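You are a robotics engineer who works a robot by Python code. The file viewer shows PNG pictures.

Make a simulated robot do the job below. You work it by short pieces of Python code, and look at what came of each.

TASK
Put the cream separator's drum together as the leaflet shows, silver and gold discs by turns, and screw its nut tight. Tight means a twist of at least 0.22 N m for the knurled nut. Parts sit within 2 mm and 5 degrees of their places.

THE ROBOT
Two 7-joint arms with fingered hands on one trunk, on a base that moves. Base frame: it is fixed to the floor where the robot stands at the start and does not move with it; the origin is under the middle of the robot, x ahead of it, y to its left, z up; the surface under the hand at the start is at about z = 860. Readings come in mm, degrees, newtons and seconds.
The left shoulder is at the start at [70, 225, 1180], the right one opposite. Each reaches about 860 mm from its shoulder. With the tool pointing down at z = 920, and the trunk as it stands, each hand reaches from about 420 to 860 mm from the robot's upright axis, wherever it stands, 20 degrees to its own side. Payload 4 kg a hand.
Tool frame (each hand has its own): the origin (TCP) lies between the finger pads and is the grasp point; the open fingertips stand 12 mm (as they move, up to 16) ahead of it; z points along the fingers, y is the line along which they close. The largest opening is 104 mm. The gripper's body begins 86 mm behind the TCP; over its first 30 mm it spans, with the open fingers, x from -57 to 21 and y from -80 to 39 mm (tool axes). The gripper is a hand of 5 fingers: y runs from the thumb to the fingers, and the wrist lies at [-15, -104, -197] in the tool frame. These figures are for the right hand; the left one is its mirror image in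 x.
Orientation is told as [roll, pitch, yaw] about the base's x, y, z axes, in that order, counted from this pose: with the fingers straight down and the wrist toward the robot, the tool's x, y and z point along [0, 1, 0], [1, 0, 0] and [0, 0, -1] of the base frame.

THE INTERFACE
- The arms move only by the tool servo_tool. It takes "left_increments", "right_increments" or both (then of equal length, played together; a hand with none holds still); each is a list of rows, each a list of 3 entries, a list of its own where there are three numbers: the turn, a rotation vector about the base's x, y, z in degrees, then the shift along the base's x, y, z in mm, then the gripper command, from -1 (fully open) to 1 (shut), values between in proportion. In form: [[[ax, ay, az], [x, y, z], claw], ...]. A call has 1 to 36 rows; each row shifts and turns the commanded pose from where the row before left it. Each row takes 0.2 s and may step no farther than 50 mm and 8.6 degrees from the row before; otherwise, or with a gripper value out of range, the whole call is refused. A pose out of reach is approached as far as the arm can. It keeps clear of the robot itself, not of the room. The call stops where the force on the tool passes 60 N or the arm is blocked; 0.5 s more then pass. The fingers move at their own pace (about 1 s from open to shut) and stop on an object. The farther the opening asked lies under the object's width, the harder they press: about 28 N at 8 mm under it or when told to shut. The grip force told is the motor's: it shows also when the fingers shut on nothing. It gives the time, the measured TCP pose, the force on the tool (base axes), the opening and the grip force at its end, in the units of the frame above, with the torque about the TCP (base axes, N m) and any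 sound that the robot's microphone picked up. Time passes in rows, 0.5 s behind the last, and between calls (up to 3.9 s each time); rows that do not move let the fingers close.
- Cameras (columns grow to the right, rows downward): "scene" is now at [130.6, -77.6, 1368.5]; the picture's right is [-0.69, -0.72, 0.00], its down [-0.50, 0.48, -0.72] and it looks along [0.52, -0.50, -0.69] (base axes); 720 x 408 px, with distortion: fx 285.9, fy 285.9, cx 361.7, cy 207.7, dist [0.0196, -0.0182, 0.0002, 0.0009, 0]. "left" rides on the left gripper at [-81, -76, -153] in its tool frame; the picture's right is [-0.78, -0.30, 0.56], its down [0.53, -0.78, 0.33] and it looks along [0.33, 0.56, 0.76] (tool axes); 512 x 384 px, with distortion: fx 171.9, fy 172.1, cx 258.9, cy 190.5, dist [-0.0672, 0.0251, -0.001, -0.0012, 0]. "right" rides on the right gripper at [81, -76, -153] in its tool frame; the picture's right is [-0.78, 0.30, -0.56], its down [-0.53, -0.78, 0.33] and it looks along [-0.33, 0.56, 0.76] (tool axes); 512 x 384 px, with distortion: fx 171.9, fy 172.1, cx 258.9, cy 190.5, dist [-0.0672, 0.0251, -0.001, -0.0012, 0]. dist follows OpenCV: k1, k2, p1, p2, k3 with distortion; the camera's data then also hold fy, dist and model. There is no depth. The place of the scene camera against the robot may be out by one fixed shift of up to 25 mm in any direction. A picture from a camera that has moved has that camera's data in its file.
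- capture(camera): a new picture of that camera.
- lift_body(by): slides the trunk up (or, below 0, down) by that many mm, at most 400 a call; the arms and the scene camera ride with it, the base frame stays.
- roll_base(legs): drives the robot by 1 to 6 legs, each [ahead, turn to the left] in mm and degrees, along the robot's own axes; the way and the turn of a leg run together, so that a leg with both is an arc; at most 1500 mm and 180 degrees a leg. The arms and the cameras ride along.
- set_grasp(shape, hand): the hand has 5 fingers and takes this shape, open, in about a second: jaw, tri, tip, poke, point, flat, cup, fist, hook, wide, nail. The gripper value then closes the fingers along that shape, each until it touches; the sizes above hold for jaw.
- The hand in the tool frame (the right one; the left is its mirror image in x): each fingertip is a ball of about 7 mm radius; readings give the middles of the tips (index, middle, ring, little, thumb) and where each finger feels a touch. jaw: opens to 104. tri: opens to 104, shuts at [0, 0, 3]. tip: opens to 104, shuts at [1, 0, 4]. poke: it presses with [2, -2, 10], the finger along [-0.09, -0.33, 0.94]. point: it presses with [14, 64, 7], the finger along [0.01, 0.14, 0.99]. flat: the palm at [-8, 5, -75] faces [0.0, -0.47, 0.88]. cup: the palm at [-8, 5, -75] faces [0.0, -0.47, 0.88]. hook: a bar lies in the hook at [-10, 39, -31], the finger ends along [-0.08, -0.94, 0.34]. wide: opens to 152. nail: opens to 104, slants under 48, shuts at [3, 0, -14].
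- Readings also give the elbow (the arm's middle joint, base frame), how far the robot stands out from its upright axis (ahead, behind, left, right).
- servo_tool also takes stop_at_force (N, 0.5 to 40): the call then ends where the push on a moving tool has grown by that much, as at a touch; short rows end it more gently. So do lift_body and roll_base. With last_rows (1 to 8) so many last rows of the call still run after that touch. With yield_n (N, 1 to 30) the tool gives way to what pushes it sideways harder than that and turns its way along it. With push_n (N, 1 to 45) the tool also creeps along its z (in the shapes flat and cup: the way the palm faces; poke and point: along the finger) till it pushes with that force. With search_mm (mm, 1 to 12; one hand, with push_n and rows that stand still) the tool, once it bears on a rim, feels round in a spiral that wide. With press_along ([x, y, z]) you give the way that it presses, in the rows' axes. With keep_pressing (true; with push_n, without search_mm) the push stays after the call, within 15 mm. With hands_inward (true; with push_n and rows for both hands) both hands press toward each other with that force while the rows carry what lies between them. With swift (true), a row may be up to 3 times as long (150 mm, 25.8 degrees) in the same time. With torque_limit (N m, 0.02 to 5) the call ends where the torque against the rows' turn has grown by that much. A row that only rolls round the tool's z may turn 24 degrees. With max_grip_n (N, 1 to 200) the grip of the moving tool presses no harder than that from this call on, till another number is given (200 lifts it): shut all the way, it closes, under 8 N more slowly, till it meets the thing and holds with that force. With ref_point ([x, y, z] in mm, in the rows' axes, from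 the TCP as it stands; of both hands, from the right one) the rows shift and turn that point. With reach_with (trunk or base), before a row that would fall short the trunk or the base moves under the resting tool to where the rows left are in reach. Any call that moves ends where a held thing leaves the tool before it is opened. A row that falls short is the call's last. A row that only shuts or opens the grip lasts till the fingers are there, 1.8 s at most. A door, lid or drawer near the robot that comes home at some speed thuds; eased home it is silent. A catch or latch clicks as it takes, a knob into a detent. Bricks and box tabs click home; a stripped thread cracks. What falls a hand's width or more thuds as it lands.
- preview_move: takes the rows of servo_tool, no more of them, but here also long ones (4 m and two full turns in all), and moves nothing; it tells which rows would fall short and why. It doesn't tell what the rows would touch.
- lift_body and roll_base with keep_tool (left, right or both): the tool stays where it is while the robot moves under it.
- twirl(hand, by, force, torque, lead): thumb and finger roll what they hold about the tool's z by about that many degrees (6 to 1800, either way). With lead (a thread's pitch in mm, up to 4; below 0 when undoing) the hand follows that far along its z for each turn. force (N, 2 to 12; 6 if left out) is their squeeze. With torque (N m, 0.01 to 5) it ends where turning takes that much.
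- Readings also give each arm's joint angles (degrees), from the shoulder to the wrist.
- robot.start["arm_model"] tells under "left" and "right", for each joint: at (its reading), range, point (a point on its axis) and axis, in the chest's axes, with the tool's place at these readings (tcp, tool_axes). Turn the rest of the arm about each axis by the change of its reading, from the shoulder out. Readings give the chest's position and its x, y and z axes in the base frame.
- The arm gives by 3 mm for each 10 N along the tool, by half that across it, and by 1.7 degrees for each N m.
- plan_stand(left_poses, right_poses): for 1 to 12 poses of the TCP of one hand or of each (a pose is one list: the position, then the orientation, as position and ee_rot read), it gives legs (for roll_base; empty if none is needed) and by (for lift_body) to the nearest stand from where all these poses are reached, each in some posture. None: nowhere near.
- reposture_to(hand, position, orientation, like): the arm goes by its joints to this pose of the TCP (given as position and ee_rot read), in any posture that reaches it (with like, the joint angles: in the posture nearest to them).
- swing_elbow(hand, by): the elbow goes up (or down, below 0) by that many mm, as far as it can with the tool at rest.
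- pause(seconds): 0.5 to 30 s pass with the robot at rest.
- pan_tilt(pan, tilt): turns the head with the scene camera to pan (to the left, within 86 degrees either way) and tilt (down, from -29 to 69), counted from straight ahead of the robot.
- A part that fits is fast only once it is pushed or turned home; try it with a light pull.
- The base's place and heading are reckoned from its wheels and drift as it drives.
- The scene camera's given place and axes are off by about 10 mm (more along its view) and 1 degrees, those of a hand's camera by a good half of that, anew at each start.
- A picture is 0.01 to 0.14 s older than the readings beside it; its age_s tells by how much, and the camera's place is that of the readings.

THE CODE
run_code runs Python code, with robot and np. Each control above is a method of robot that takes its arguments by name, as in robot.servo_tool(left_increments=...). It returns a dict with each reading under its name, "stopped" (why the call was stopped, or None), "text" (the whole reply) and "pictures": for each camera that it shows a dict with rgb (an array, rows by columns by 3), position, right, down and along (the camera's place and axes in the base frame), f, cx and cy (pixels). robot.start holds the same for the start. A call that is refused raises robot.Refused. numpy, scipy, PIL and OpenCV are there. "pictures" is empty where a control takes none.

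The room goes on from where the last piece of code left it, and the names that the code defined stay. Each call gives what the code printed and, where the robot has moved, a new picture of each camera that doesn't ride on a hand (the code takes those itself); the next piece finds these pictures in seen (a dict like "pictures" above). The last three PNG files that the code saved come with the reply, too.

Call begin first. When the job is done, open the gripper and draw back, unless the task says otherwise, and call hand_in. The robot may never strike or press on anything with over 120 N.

Request:
begin()

```text
The code runs in /workdir/runs/start0.
t: 0.0
left_position: [611.7, -0.0, 1132.5]
left_ee_rot: [0.0, 0.0, 0.0]
left_wrist_force: [0.2, 0.1, -0.7]
left_torque: [0.03, 0.0, 0.03]
left_gripper_width: 103.5
left_gripper_force: 0.0
left_shape: jaw
left_fingertips: [[-5.9, 57.8, 3.2], [10.8, 59.3, 3.4], [28.0, 60.1, 0.1], [42.3, 56.9, -19.1], [-0.4, -58.1, 1.7]]
left_joint angles: [77.4, 1.2, -42.2, 82.8, 28.8, -111.7, 45.7]
left_elbow: [394.4, 218.8, 1123.2]
right_position: [404.8, -462.4, 1118.9]
right_ee_rot: [0.0, 0.0, -0.1]
right_wrist_force: [0.2, 0.2, 0.8]
right_torque: [0.02, -0.02, 0.01]
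right_gripper_width: 103.4
right_gripper_force: 0.0
right_shape: jaw
right_fingertips: [[6.9, 58.2, 3.2], [-10.9, 59.3, 3.4], [-27.5, 59.8, 0.0], [-42.6, 56.9, -18.3], [0.3, -59.0, 1.8]]
right_joint angles: [39.0, 117.4, -29.8, 117.2, 105.7, -54.8, 14.4]
right_elbow: [-6.9, -519.6, 1301.7]
trunk travel left (down, up): [-675.0, 265.0]
robot x, y, heading: [0.6, 1.1, 0.1]
stands out: [687.0, 270.0, 308.0, 593.0]
chest position: [-0.7, -0.6, 1180.1]
chest axes: [[1.0, 0.0, -0.0002], [0.0, 1.0, 0.0002], [0.0002, -0.0002, 1.0]]
head pan, tilt: [-43.9, 43.5]
at 0 s; pictures: scene
```

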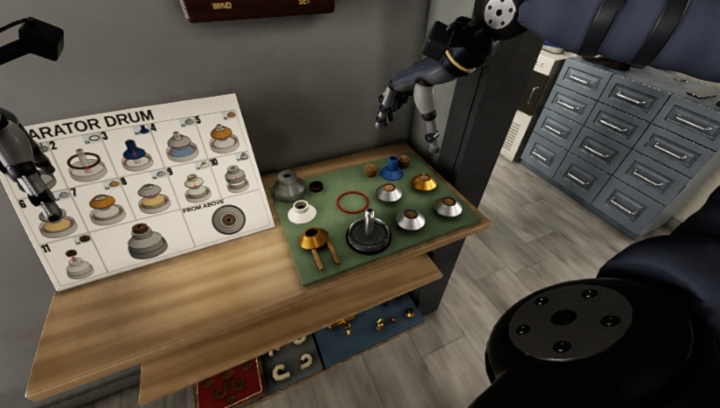

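```python
from PIL import Image
import cv2, os
print(os.getcwd())
print(robot.start.keys())
print(robot.start['arm_model'])
def sv(p,name,scale=2,crop=None):
    im=Image.fromarray(p['rgb'])
    if crop: im=im.crop(crop)
    im=im.resize((int(im.width*scale),int(im.height*scale)),Image.LANCZOS); im.save(name)
for c in ['scene','left','right']:
    r=robot.capture(camera=c)
    p=r['pictures'][c]
    print({k:v for k,v in p.items() if k!='rgb'})
    sv(p,c+'.png')
```

```text
/workdir/runs/start0
dict_keys(['stopped', 'text', 't', 'left_position', 'left_ee_rot', 'left_wrist_force', 'left_torque', 'left_gripper_width', 'left_gripper_force', 'left_shape', 'left_fingertips', 'left_joint angles', 'left_elbow', 'right_position', 'right_ee_rot', 'right_wrist_force', 'right_torque', 'right_gripper_width', 'right_gripper_force', 'right_shape', 'right_fingertips', 'right_joint angles', 'right_elbow', 'trunk travel left (down, up)', 'robot x, y, heading', 'stands out', 'chest position', 'chest axes', 'head pan, tilt', 'pictures', 'arm_model'])
{'left': {'at': [77.38, 1.17, -42.25, 82.81, 28.77, -111.73, 45.66], 'range': [[-66.0, 170.0], [-23.0, 147.0], [-147.0, 147.0], [2.0, 144.0], [-164.0, 164.0], [-115.0, 115.0], [-172.0, 172.0]], 'point': [[69.8, 155.2, 0.0], [69.8, 225.2, 0.0], [166.4, 227.3, -21.6], [395.3, 218.5, -57.6], [443.5, 154.7, 4.4], [505.9, 14.7, 149.1], [539.0, 14.7, 105.2]], 'axis': [[0.0, -1.0, 0.0002], [0.2183, 0.0002, 0.9759], [-0.9757, -0.0204, 0.2183], [-0.132, -0.7402, -0.6593], [-0.2958, 0.6642, -0.6865], [-0.5711, -0.6991, -0.4303], [-0.6018, 0.0001, 0.7986]], 'slides': [False, False, False, False, False, False, False], 'tcp': [610.4, -0.3, -48.2], 'tool_axes': [[-0.0001, 1.0, -0.0002], [1.0, 0.0001, 0.0], [0.0, -0.0002, -1.0]]}, 'right': {'at': [38.98, 117.4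, -29.84, 117.24, 105.67, -54.8, 14.37], 'range': [[-66.0, 170.0], [-23.0, 147.0], [-147.0, 147.0], [2.0, 144.0], [-164.0, 164.0], [-115.0, 115.0], [-172.0, 172.0]], 'point': [[69.8, -154.8, 0.1], [69.8, -224.8, 0.1], [41.1, -312.7, 35.5], [-6.7, -522.3, 122.3], [94.0, -520.1, 132.1], [300.4, -477.3, 135.5], [333.5, -477.3, 91.6]], 'axis': [[0.0, -1.0, 0.0002], [-0.7772, -0.0001, -0.6292], [-0.2896, -0.8878, 0.3578], [-0.0979, 0.3993, 0.9116], [0.9791, 0.2029, 0.0162], [0.1983, -0.9687, 0.1493], [0.602, 0.0001, -0.7985]], 'slides': [False, False, False, False, False, False, False], 'tcp': [404.9, -462.3, -61.7], 'tool_axes': [[-0.0001, 1.0, 0.0001], [1.0, 0.0001, 0.0002], [0.0002, 0.0001, -1.0]]}}
{'position': array([ 130.6,  -77.6, 1368.5]), 'right': array([-0.6936, -0.7203,  0.    ]), 'down': array([-0.4962,  0.4778, -0.7249]), 'along': array([ 0.5222, -0.5028, -0.6888]), 'f': 285.9, 'cx': 361.7, 'cy': 207.7, 'fy': 285.9, 'dist': array([ 0.0196, -0.0182,  0.0002,  0.0009,  0.    ]), 'model': 'radial', 'age_s': 0.044}
{'position': array([ 535.2,  -82.9, 1283.9]), 'right': array([-0.2961, -0.7761, -0.5569]), 'down': array([-0.7761,  0.5353, -0.3335]), 'along': array([ 0.5568,  0.3334, -0.7607]), 'f': 171.9, 'cx': 258.9, 'cy': 190.5, 'fy': 172.1, 'dist': array([-0.0672,  0.0251, -0.001 , -0.0012,  0.    ]), 'model': 'radial', 'age_s': 0.023}
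{'position': array([ 329.9, -381.2, 1269.3]), 'right': array([ 0.2966, -0.7766,  0.5559]), 'down': array([-0.7774, -0.5343, -0.3318]), 'along': array([ 0.5547, -0.3337, -0.7622]), 'f': 171.9, 'cx': 258.9, 'cy': 190.5, 'fy': 172.1, 'dist': array([-0.0672,  0.0251, -0.001 , -0.0012,  0.    ]), 'model': 'radial', 'age_s': 0.048}
at 0 s; pictures: scene.png, left.png, right.png
```

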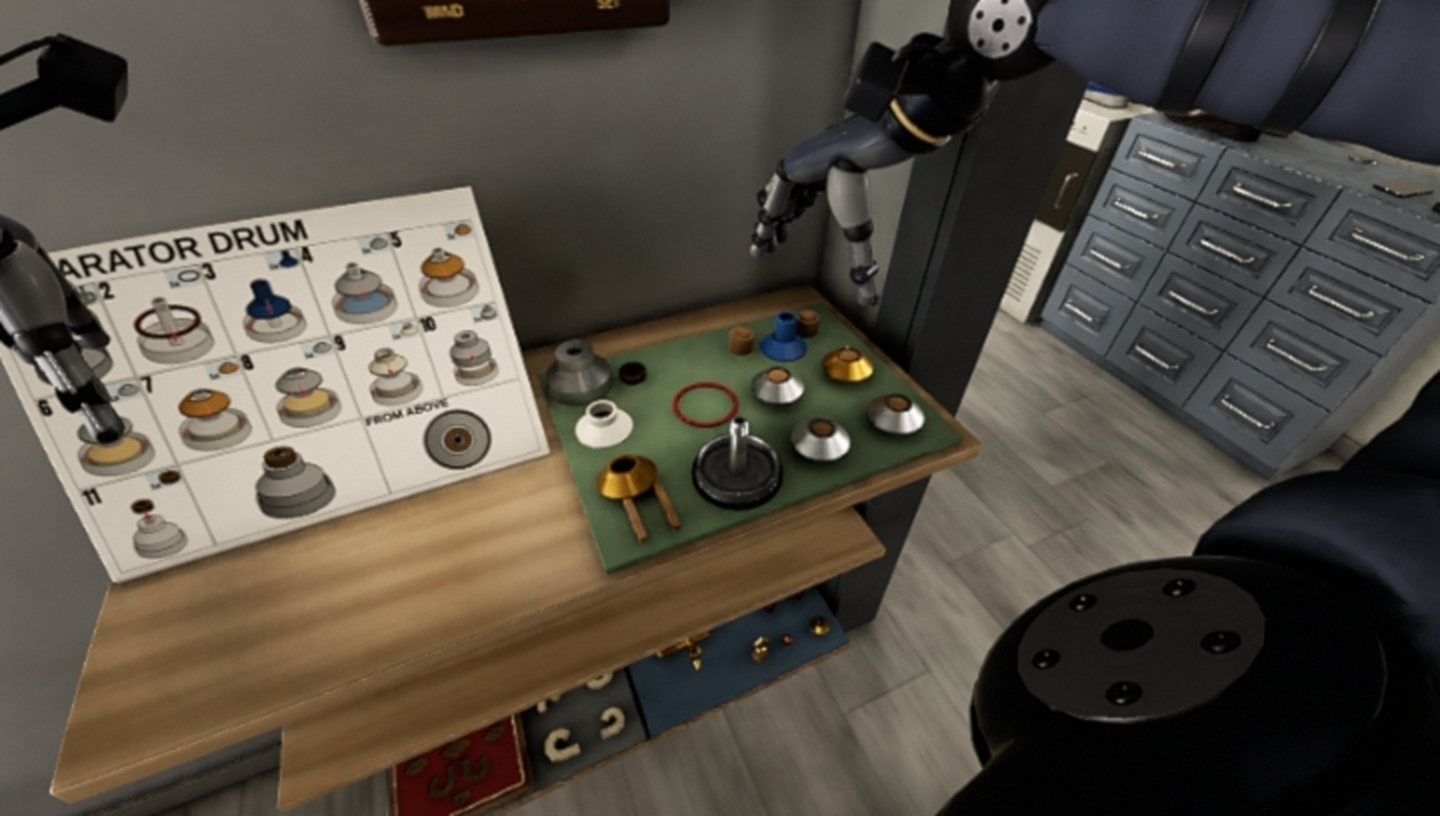

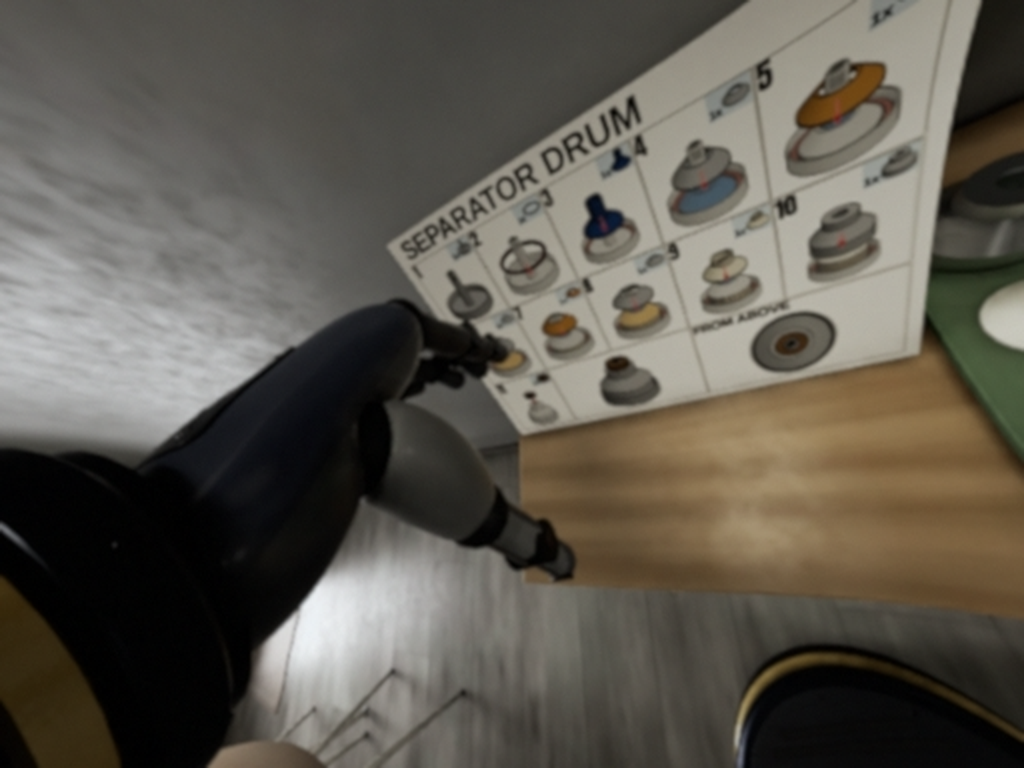

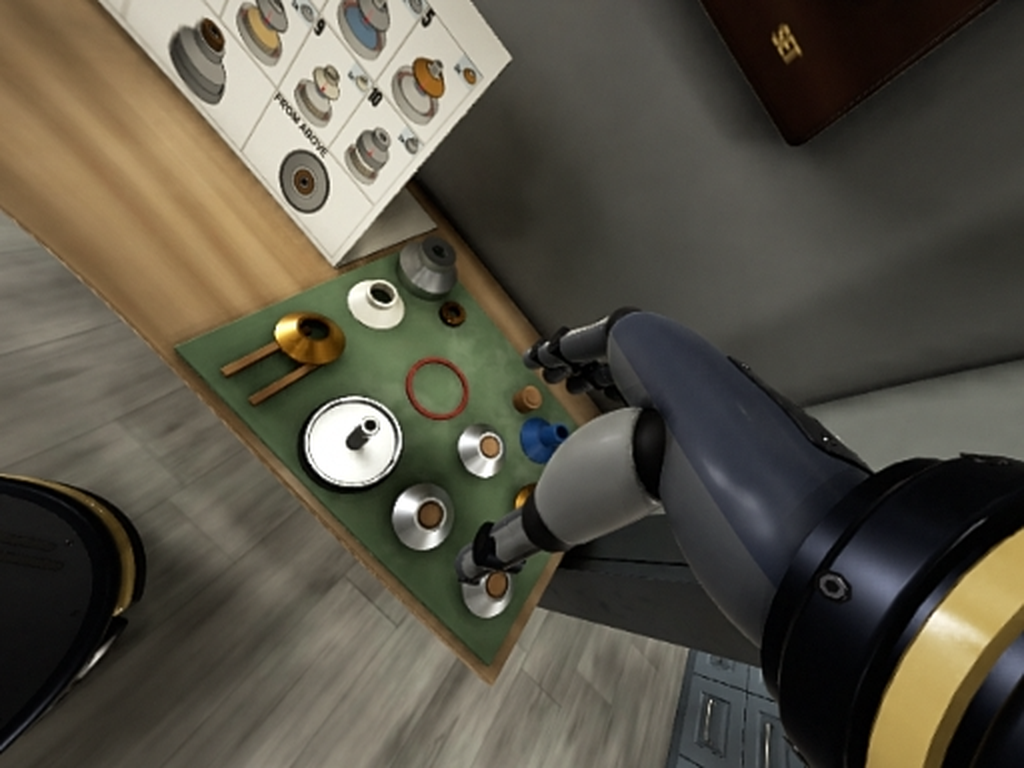

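```python
from scipy.spatial.transform import Rotation as Rot
def K(p): return np.array([[p['f'],0,p['cx']],[0,p.get('fy',p['f']),p['cy']],[0,0,1.]])
def Rm(p): return np.array([p['right'],p['down'],p['along']]).T
def ray(p,u,v):
    n=cv2.undistortPoints(np.array([[[u,v]]],float),K(p),np.array(p['dist']))[0,0]
    d=Rm(p)@np.array([n[0],n[1],1]); return d/np.linalg.norm(d)
def onz(p,u,v,z):
    d=ray(p,u,v); o=np.array(p['position']); return o+d*(z-o[2])/d[2]
def proj(p,P):
    P=np.atleast_2d(P).astype(float); c=(P-p['position'])@Rm(p)
    uv,_=cv2.projectPoints(c,np.zeros(3),np.zeros(3),K(p),np.array(p['dist'])); return uv[:,0]
def cap(c): return robot.capture(camera=c)['pictures'][c]
S0=cap('scene');R0=cap('right');L0=cap('left')
sv(S0,'a.png',5,(250,130,500,300))
sv(S0,'b.png',5,(0,80,290,300))
sv(R0,'c.png',5,(70,100,310,350))
for n,(u,v) in dict(base=(368.5,237),ring=(353,202),hood=(289,188),nut=(316,187),white=(302,213),gold1=(314,240),s1=(389,194),s2=(410,221),s3=(448,208),g2=(424,184),blue=(392,173),matA=(304,286),matB=(481,219),matC=(405,144),tA=(27,397),tB=(489,223),tC=(405,143),leafL=(58,291),leafR=(274,227)).items():
    print(n,onz(S0,u,v,862).round(0))
```

```text
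base [ 433. -390.  862.]
ring [ 546. -446.  862.]
hood [ 711. -357.  862.]
nut [ 663. -414.  862.]
white [ 605. -325.  862.]
gold1 [ 513. -294.  862.]
s1 [ 502. -538.  862.]
s2 [ 398. -500.  862.]
s3 [ 360. -606.  862.]
g2 [ 463. -641.  862.]
blue [ 560. -615.  862.]
matA [ 431. -207.  862.]
matB [ 282. -631.  862.]
matC [ 637. -767.  862.]
tA [568. 220. 862.]
tB [ 262. -632.  862.]
tC [ 641. -772.  862.]
leafL [759. 151. 862.]
leafR [ 612. -249.  862.]
at 0 s; pictures: a.png, b.png, c.png
```

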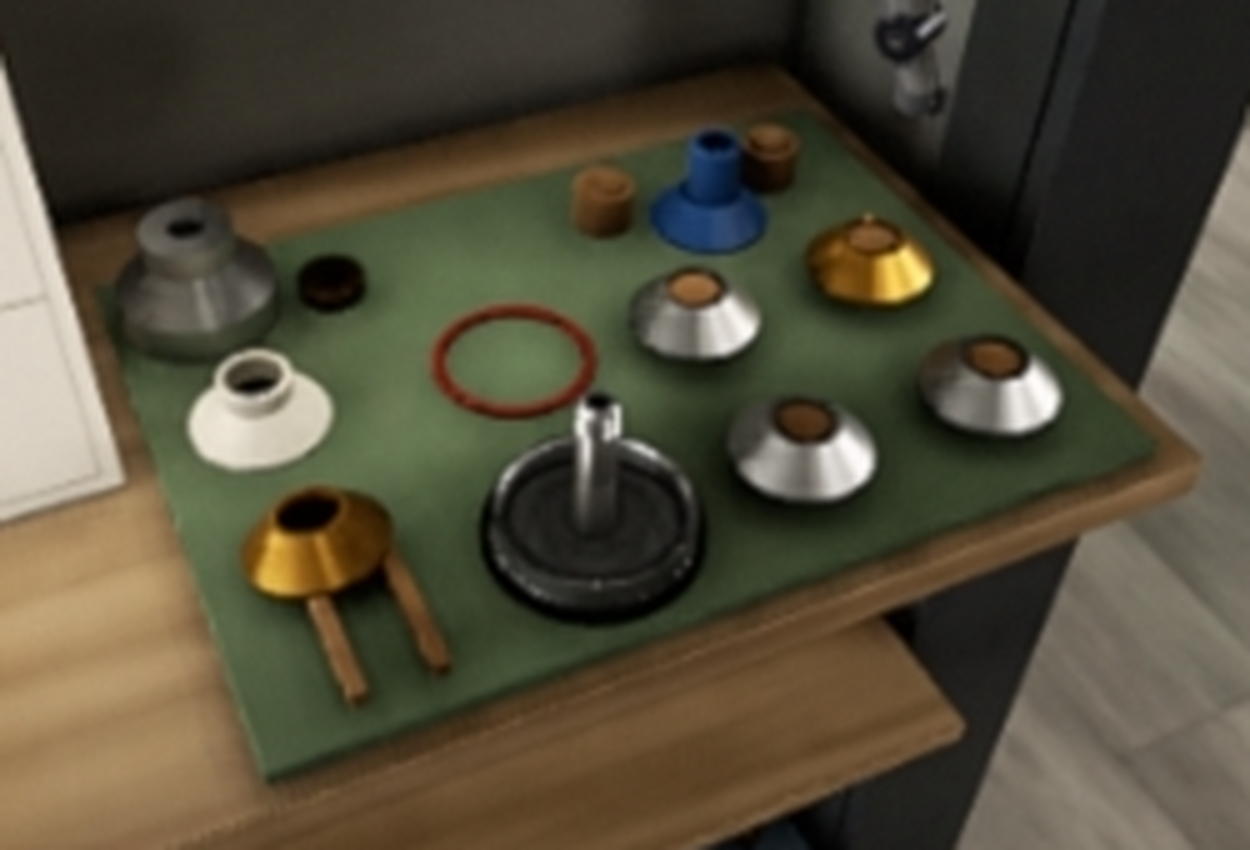

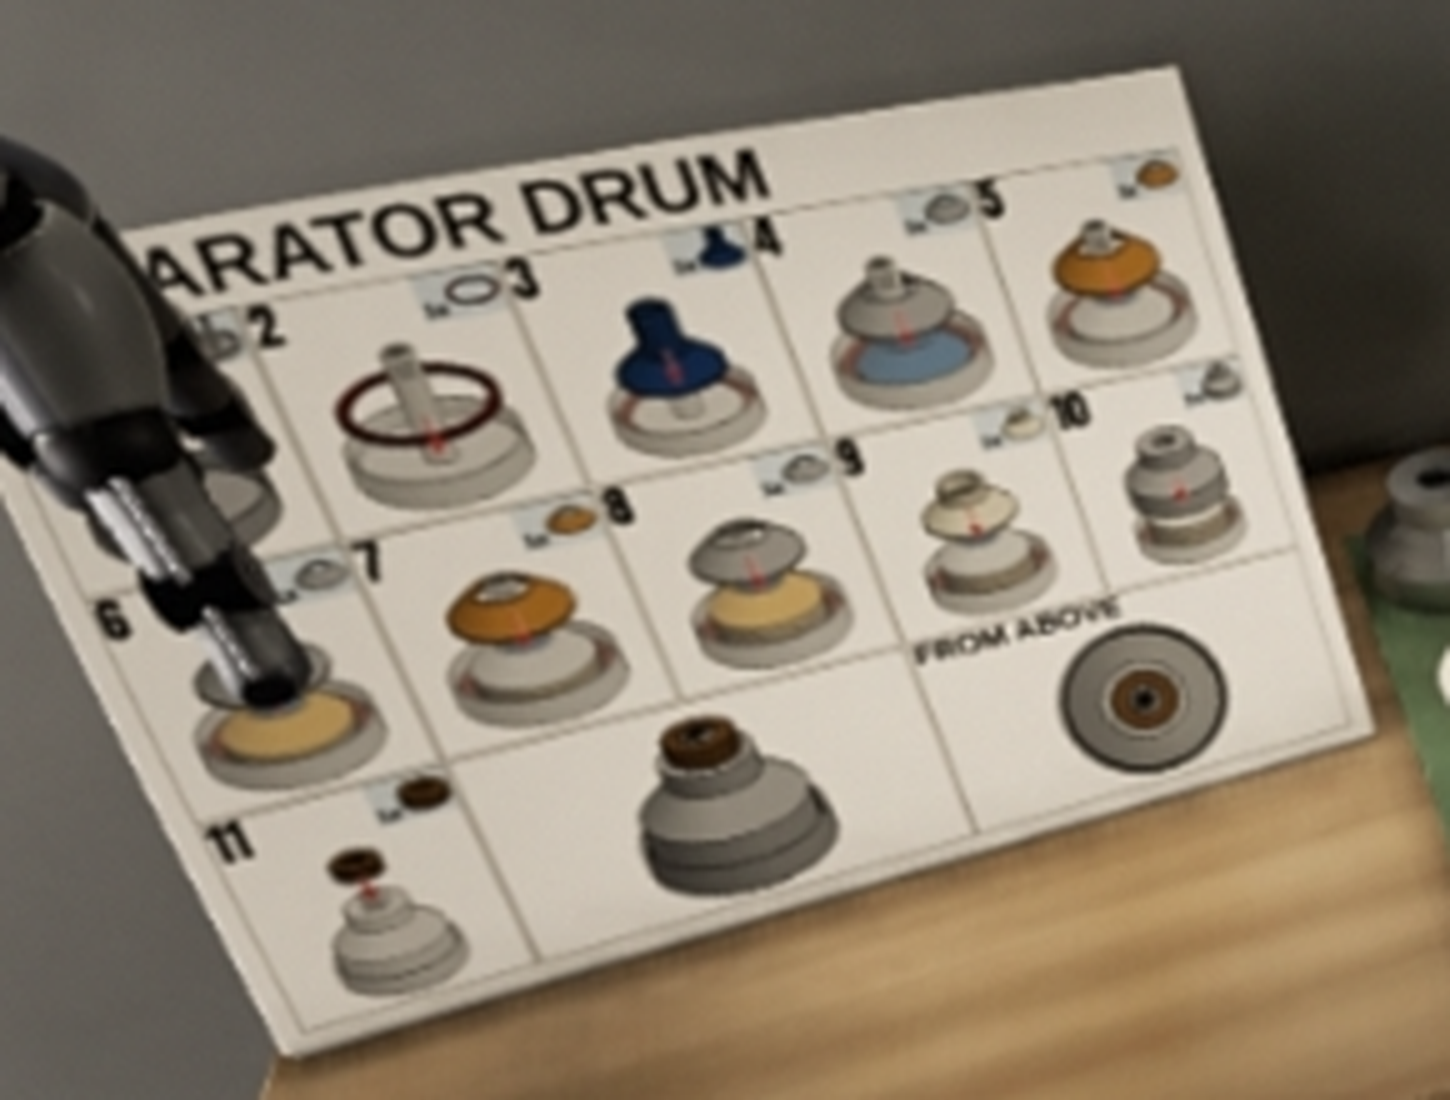

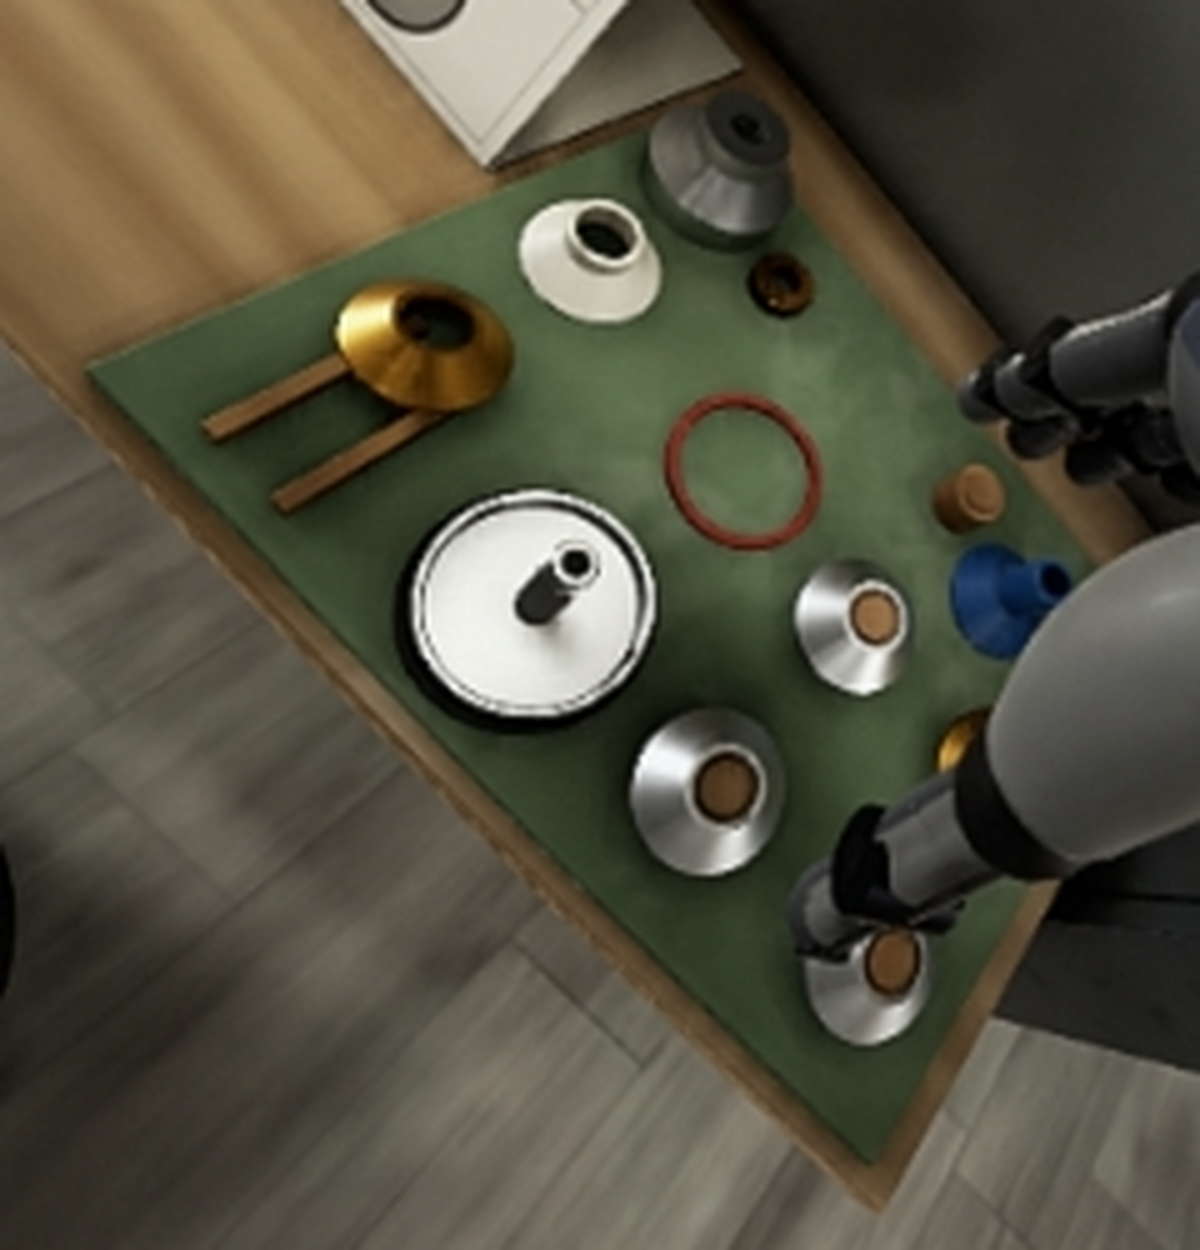

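```python
R0m=np.array([[0,1,0],[1,0,0],[0,0,-1.]]).T
def rpy2R(rpy): return Rot.from_euler('xyz',rpy,degrees=True).as_matrix()@R0m
def R2rpy(R): return Rot.from_matrix(R@R0m.T).as_euler('xyz',degrees=True)
ST={'r':robot.start}
GR={'left':-1.0,'right':-1.0}
def upd(r):
    if 'right_position' in r: ST['r']=r
    return r
def pose(h='right'):
    r=ST['r']; return np.array(r[h+'_position'],float), rpy2R(r[h+'_ee_rot'])
def rep(h='right',r=None):
    r=r or ST['r']
    print(h,'t',r['t'],'pos',r[h+'_position'],'rot',r[h+'_ee_rot'],'F',r[h+'_wrist_force'],'T',r[h+'_torque'],'w',r[h+'_gripper_width'],'gf',r[h+'_gripper_force'],'stop',r['stopped'])
def mkrows(p0,Ra,p1,Rb,g,step=30,astep=6,n=None):
    rv=Rot.from_matrix(Rb@Ra.T).as_rotvec(degrees=True); d=np.array(p1,float)-p0
    if n is None: n=max(1,int(np.ceil(np.linalg.norm(d)/step)),int(np.ceil(np.linalg.norm(rv)/astep)))
    return [[(rv/n).tolist(),(d/n).tolist(),float(g)] for i in range(n)]
def servo(h,rows,**kw):
    r=upd(robot.servo_tool(**{h+'_increments':rows},**kw)); GR[h]=rows[-1][2]; return r
def goto(h,p=None,rpy=None,g=None,step=30,astep=6,R=None,quiet=False,**kw):
    p0,Ra=pose(h)
    p1=p0 if p is None else np.array(p,float)
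    Rb=R if R is not None else (Ra if rpy is None else rpy2R(rpy))
    g=GR[h] if g is None else g
    rows=mkrows(p0,Ra,p1,Rb,g,step,astep)
    for i in range(0,len(rows),36):
        r=servo(h,rows[i:i+36],**kw)
        if r['stopped']: break
    if not quiet: rep(h)
    return r
def prev(h,p,rpy=None,R=None):
    p0,Ra=pose(h); Rb=R if R is not None else (Ra if rpy is None else rpy2R(rpy))
    r=robot.preview_move(**{h+'_increments':mkrows(p0,Ra,p,Rb,GR[h],40,8)}); print(r['text']); return r
prev('left',[450,300,1150],[0,0,0])
r=goto('left',[450,300,1150],[0,0,0])
print(r['text']); print(r['pictures'].keys())
```

```text
every row is in reach
left fingertips at the last pose, as now bent (base frame): [[507.0, 293.0, 1146.0], [508.0, 310.0, 1145.0], [509.0, 327.0, 1149.0], [506.0, 342.0, 1168.0], [390.0, 299.0, 1147.0]]
left t 2.9 pos [449.9, 298.4, 1150.1] rot [-0.1, -0.1, -0.1] F [0.0, 0.1, 1.1] T [-0.04, 0.0, -0.01] w 103.7 gf 0.0 stop None
t: 2.9
left_position: [449.9, 298.4, 1150.1]
left_ee_rot: [-0.1, -0.1, -0.1]
left_wrist_force: [0.0, 0.1, 1.1]
left_torque: [-0.04, 0.0, -0.01]
left_gripper_width: 103.7
left_gripper_force: 0.0
left_shape: jaw
left_fingertips: [[-5.9, 57.8, 3.2], [10.8, 59.3, 3.4], [28.0, 60.1, 0.1], [42.3, 56.9, -19.1], [-0.4, -58.1, 1.7]]
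left_joint angles: [87.3, 70.9, -51.0, 124.5, 80.5, -97.4, 48.7]
left_elbow: [191.8, 531.7, 1189.3]
right_position: [405.1, -462.3, 1117.0]
right_ee_rot: [0.0, 0.0, -0.1]
right_wrist_force: [-0.1, -0.3, -0.5]
right_torque: [-0.03, -0.01, 0.0]
right_gripper_width: 103.4
right_gripper_force: 0.0
right_shape: jaw
right_fingertips: [[6.9, 58.2, 3.2], [-10.9, 59.3, 3.4], [-27.5, 59.8, 0.0], [-42.6, 56.9, -18.3], [0.3, -59.0, 1.8]]
right_joint angles: [39.0, 117.3, -29.8, 117.2, 105.7, -54.9, 14.3]
right_elbow: [-6.9, -519.6, 1301.7]
left joints allow a turn about the tool's z of: [200.0, -140.0]
trunk travel left (down, up): [-675.0, 265.0]
robot x, y, heading: [0.6, 1.1, 0.1]
stands out: [525.0, 270.0, 608.0, 593.0]
chest position: [-1.1, 1.6, 1180.0]
chest axes: [[1.0, 0.0, 0.0004], [0.0, 1.0, -0.0004], [-0.0004, 0.0004, 1.0]]
head pan, tilt: [-43.9, 43.5]
dict_keys([])
at 3 s; pictures: scene
```

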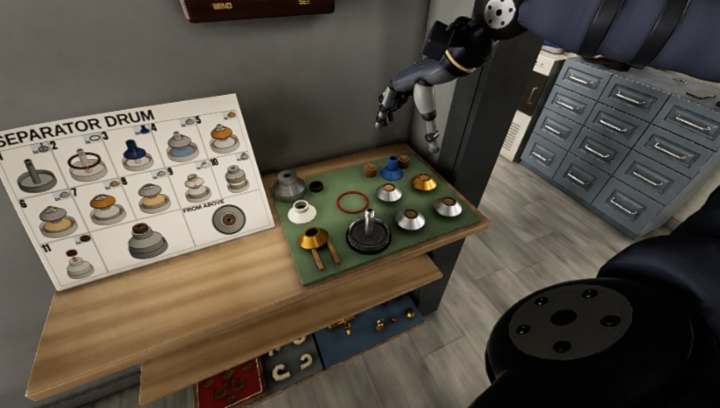

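```python
ims=[]
for pan,tilt in [(60,35),(0,35),(-86,35),(-20,65)]:
    r=upd(robot.pan_tilt(pan=pan,tilt=tilt)); p=cap('scene'); ims.append(p['rgb'])
    if pan==0: sv(p,'b.png',4,(230,100,560,330)); Sleaf=p
Image.fromarray(np.vstack([np.hstack(ims[:2]),np.hstack(ims[2:])])).save('a.png')
r=upd(robot.pan_tilt(pan=-40,tilt=43))
```

```text
at 12 s; pictures: scene, b.png, a.png
```

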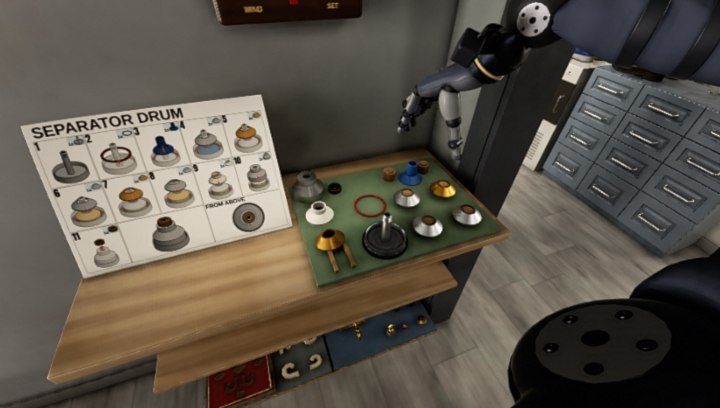

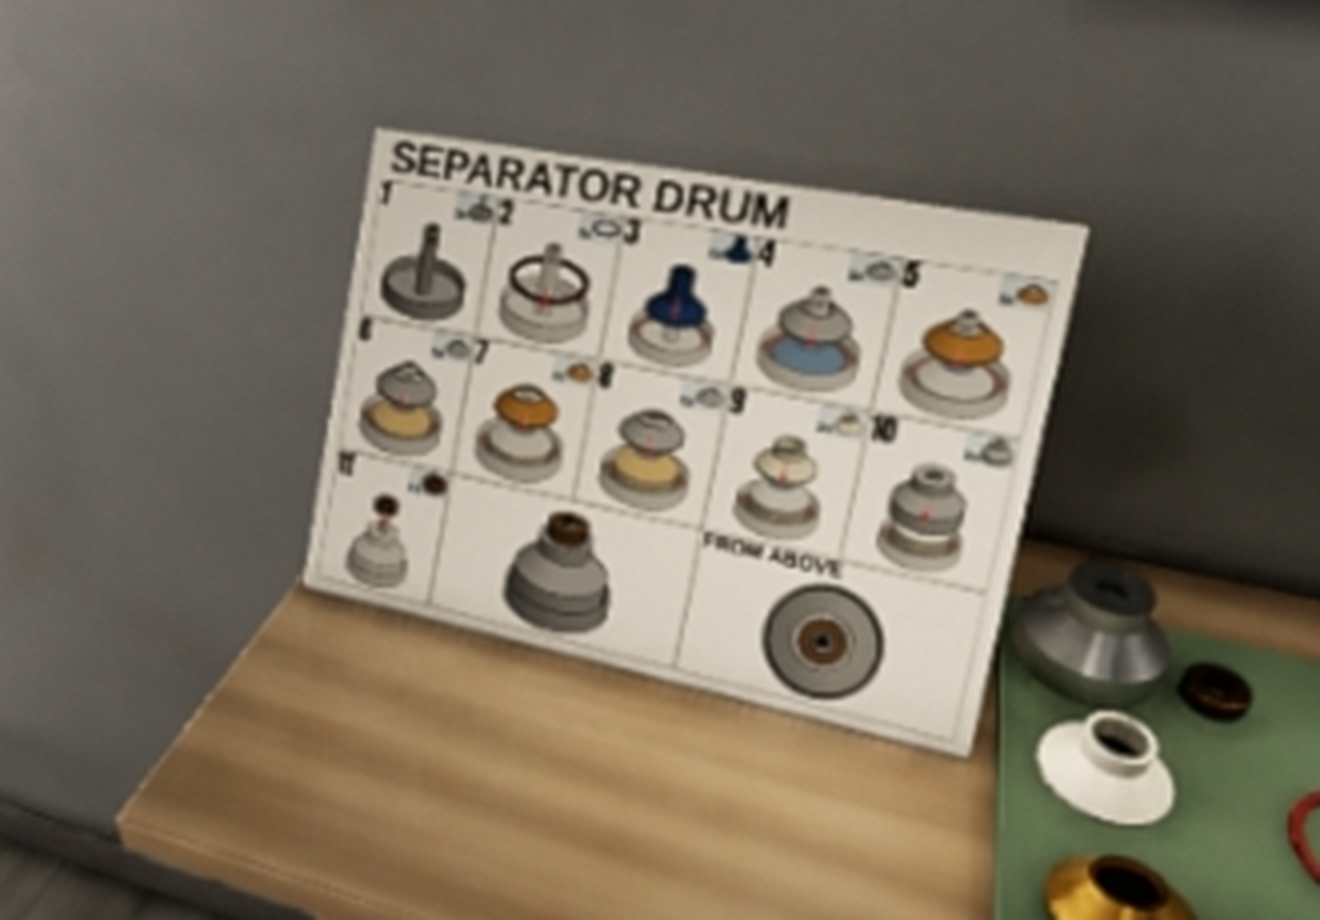

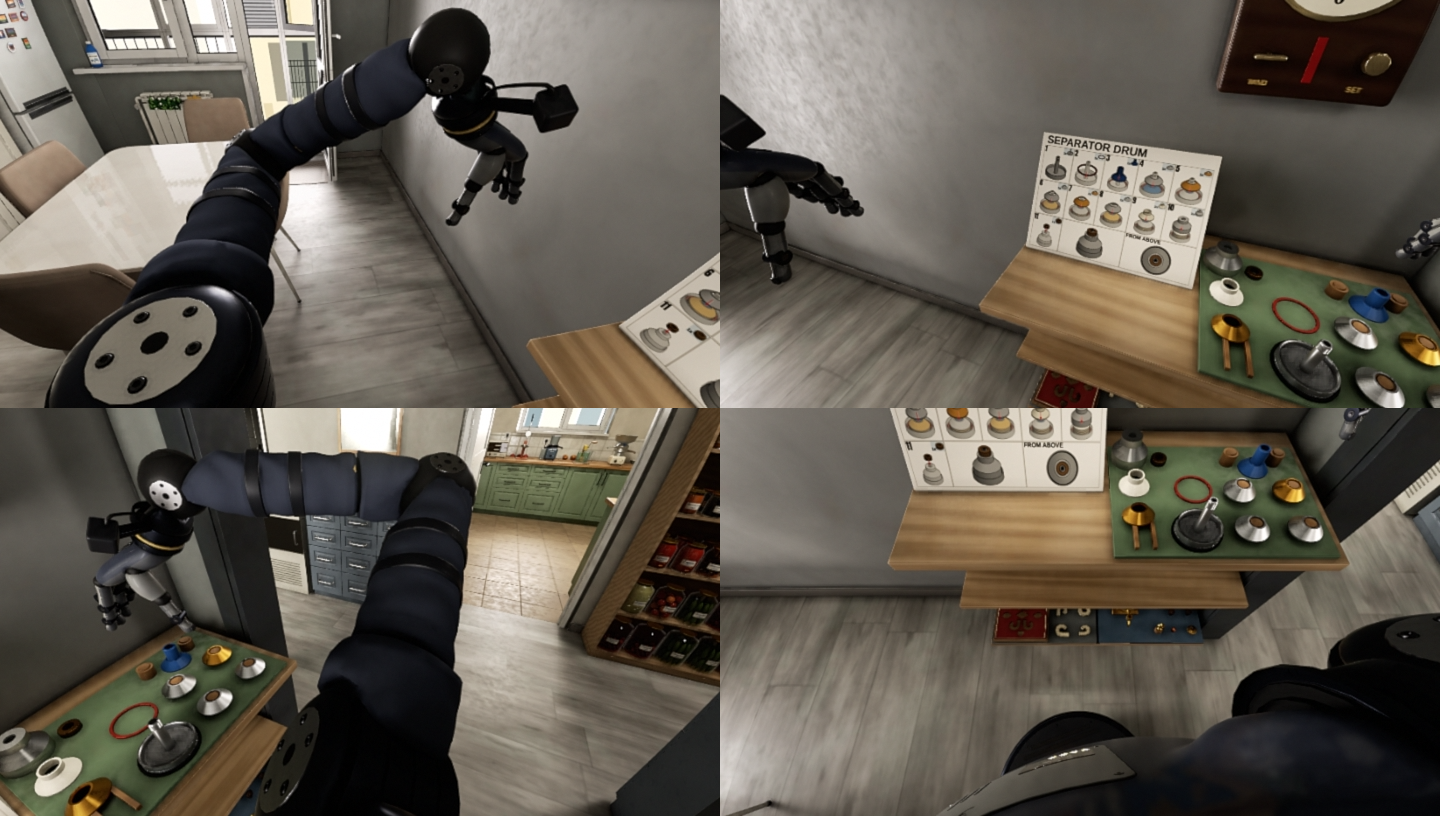

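```python
def tri(obs):
    A=np.zeros((3,3));b=np.zeros(3)
    for p,u,v in obs:
        d=ray(p,u,v);M=np.eye(3)-np.outer(d,d);A+=M;b+=M@p['position']
    X=np.linalg.solve(A,b)
    return X,[np.round(proj(p,X)[0]-[u,v],1).tolist() for p,u,v in obs]
print('leaf TR',tri([(S0,235.5,93.5),(R0,255.5,29.5)]))
print('leaf BR',tri([(S0,274.5,227),(R0,167.5,133),(L0,460,176.5)]))
print('clock BR',tri([(S0,333,12),(R0,397,73)]))
print('spindle top',tri([(S0,369.6,210.2),(R0,185,212.5)]))
print('mat A',tri([(S0,304,286),(R0,87.5,174.5)]))
print('mat B',tri([(S0,481,219),(R0,244.5,333)]))
print('peg1',tri([(S0,389,187.4),(R0,245,223.3)]))
print('peg2',tri([(S0,411,214),(R0,215.3,257.3)]))
print('hood top',tri([(S0,287,175.5),(R0,219.3,125.3)]))
print('blue top',tri([(S0,393,158.5),(R0,280.5,215.5)]))
print('nut',tri([(S0,316.3,185.3),(R0,226.5,156.5)]))
print('white',tri([(S0,301,205),(R0,191,146.7)]))
print('gold1',tri([(S0,311.7,232),(R0,157,164.5)]))
```

```text
leaf TR (array([ 772.5259929 , -313.0949429 , 1117.19740815]), [[0.1, 0.3], [0.2, -0.3]])
leaf BR (array([ 609.86584538, -264.0978546 ,  867.32472532]), [[5.0, -4.2], [-0.7, -1.1], [-8.9, 5.0]])
clock BR (array([ 706.84254956, -547.8944545 , 1250.60879585]), [[0.5, -1.7], [-2.5, 0.8]])
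spindle top (array([ 436.08267097, -400.12616484,  937.69057661]), [[1.5, 0.6], [0.1, -1.9]])
mat A (array([ 435.65927506, -211.39828817,  849.4561754 ]), [[1.2, 0.6], [0.2, -1.4]])
mat B (array([ 281.57159191, -651.31548828,  851.24533983]), [[3.1, -1.0], [-1.8, -3.5]])
peg1 (array([ 506.69049287, -547.92943201,  875.22300414]), [[1.5, 0.4], [-0.1, -1.7]])
peg2 (array([ 398.4986879 , -507.87449621,  879.96534707]), [[2.0, 0.2], [-0.4, -2.2]])
hood top (array([ 702.37127205, -356.28036882,  908.5914231 ]), [[0.5, 0.6], [0.3, -0.7]])
blue top (array([ 577.63114187, -640.46920248,  890.79783735]), [[1.0, 0.3], [-0.1, -1.1]])
nut (array([ 669.35334839, -421.93732532,  857.16443166]), [[0.9, 0.7], [0.3, -1.0]])
white (array([ 607.8137388 , -330.70677753,  881.66438558]), [[1.0, 0.8], [0.3, -1.2]])
gold1 (array([ 518.5045753 , -297.86895326,  878.68047476]), [[1.5, 0.9], [0.3, -1.8]])
at 12 s; pictures: none, as the robot has not moved
```

```python
prev('right',[540,-230,1060],[0,-20,0])
r=goto('right',[540,-230,1060],[0,-20,0])
p=cap('right'); print(p['position'],p['along']); sv(p,'a.png',2.5); Rl1=p
print(r['right_joint angles'],r['right_elbow'])
```

```text
every row is in reach
right fingertips at the last pose, as now bent (base frame): [[595.0, -224.0, 1078.0], [596.0, -241.0, 1078.0], [595.0, -258.0, 1082.0], [587.0, -273.0, 1099.0], [485.0, -230.0, 1039.0]]
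right t 14.4 pos [536.3, -230.8, 1059.7] rot [0.2, -20.0, 0.0] F [-0.3, -0.5, -0.9] T [0.02, 0.01, -0.03] w 103.9 gf 0.1 stop None
[ 412.3 -148.4 1176.7] [ 0.7824 -0.3317 -0.5271]
[-36.4, 128.6, 32.8, 130.9, 40.2, -50.8, 99.4] [212.0, -474.2, 1342.8]
at 14 s; pictures: scene, a.png
```

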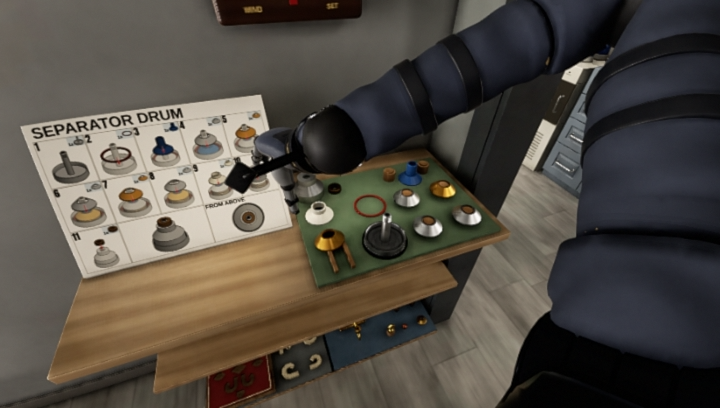

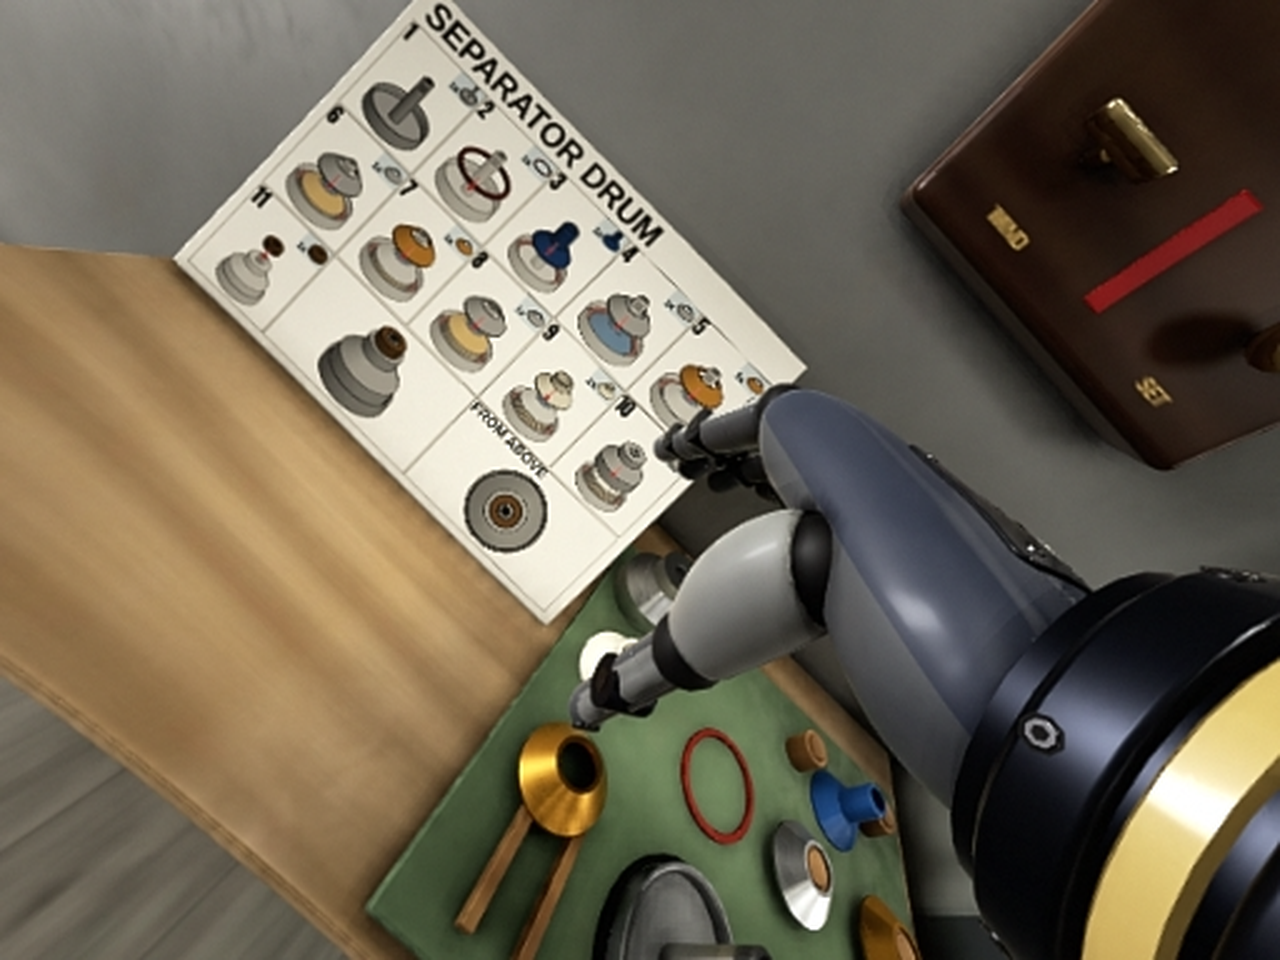

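```python
def rect(p,O,ex,ey,W,H,s):
    # plane picture: origin O top-left, ex right, ey down, size W,H mm, s px/mm
    xs,ys=np.meshgrid(np.arange(int(W*s))/s,np.arange(int(H*s))/s)
    P=O+xs[...,None]*ex+ys[...,None]*ey
    c=(P-p['position'])@Rm(p); x=c[...,0]/c[...,2]; y=c[...,1]/c[...,2]
    k1,k2,p1,p2,k3=p['dist']; r2=x*x+y*y; rad=1+k1*r2+k2*r2*r2
    xd=x*rad+2*p1*x*y+p2*(r2+2*x*x); yd=y*rad+p1*(r2+2*y*y)+2*p2*x*y
    u=p['f']*xd+p['cx']; v=p.get('fy',p['f'])*yd+p['cy']
    u[c[...,2]<=1]=-10
    return cv2.remap(p['rgb'],u.astype(np.float32),v.astype(np.float32),cv2.INTER_CUBIC)
ex=np.array([-0.338,-0.941,0]); TR=np.array([772.5,-313,1117]); BR=np.array([608,-258,850.])
ey=(BR-TR); ey-=ex*(ey@ex); ey/=np.linalg.norm(ey)
r=goto('right',[630,-200,1010],[0,-20,0]); p=cap('right'); Rl2=p
Image.fromarray(rect(p,TR-ex*450-ey*10,ex,ey,470,340,3)).save('a.png')
r=goto('right',[660,-70,1010],[0,-20,0]); p=cap('right'); Rl3=p
Image.fromarray(rect(p,TR-ex*450-ey*10,ex,ey,470,340,3)).save('b.png')
print(r['right_joint angles'],r['right_elbow'])
```

```text
right t 15.8 pos [630.0, -198.0, 1010.1] rot [-0.4, -20.1, 0.3] F [-0.3, -0.1, -0.3] T [0.04, 0.0, 0.02] w 103.9 gf 0.0 stop None
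right t 16.9 pos [646.4, -131.2, 1008.7] rot [0.5, -19.9, -0.2] F [0.3, 0.1, 0.0] T [0.04, 0.0, 0.02] w 103.9 gf 0.0 stop None
[-66.1, 146.9, 55.3, 105.7, 39.3, -54.9, 99.2] [338.5, -390.9, 1285.3]
at 17 s; pictures: scene, a.png, b.png
```

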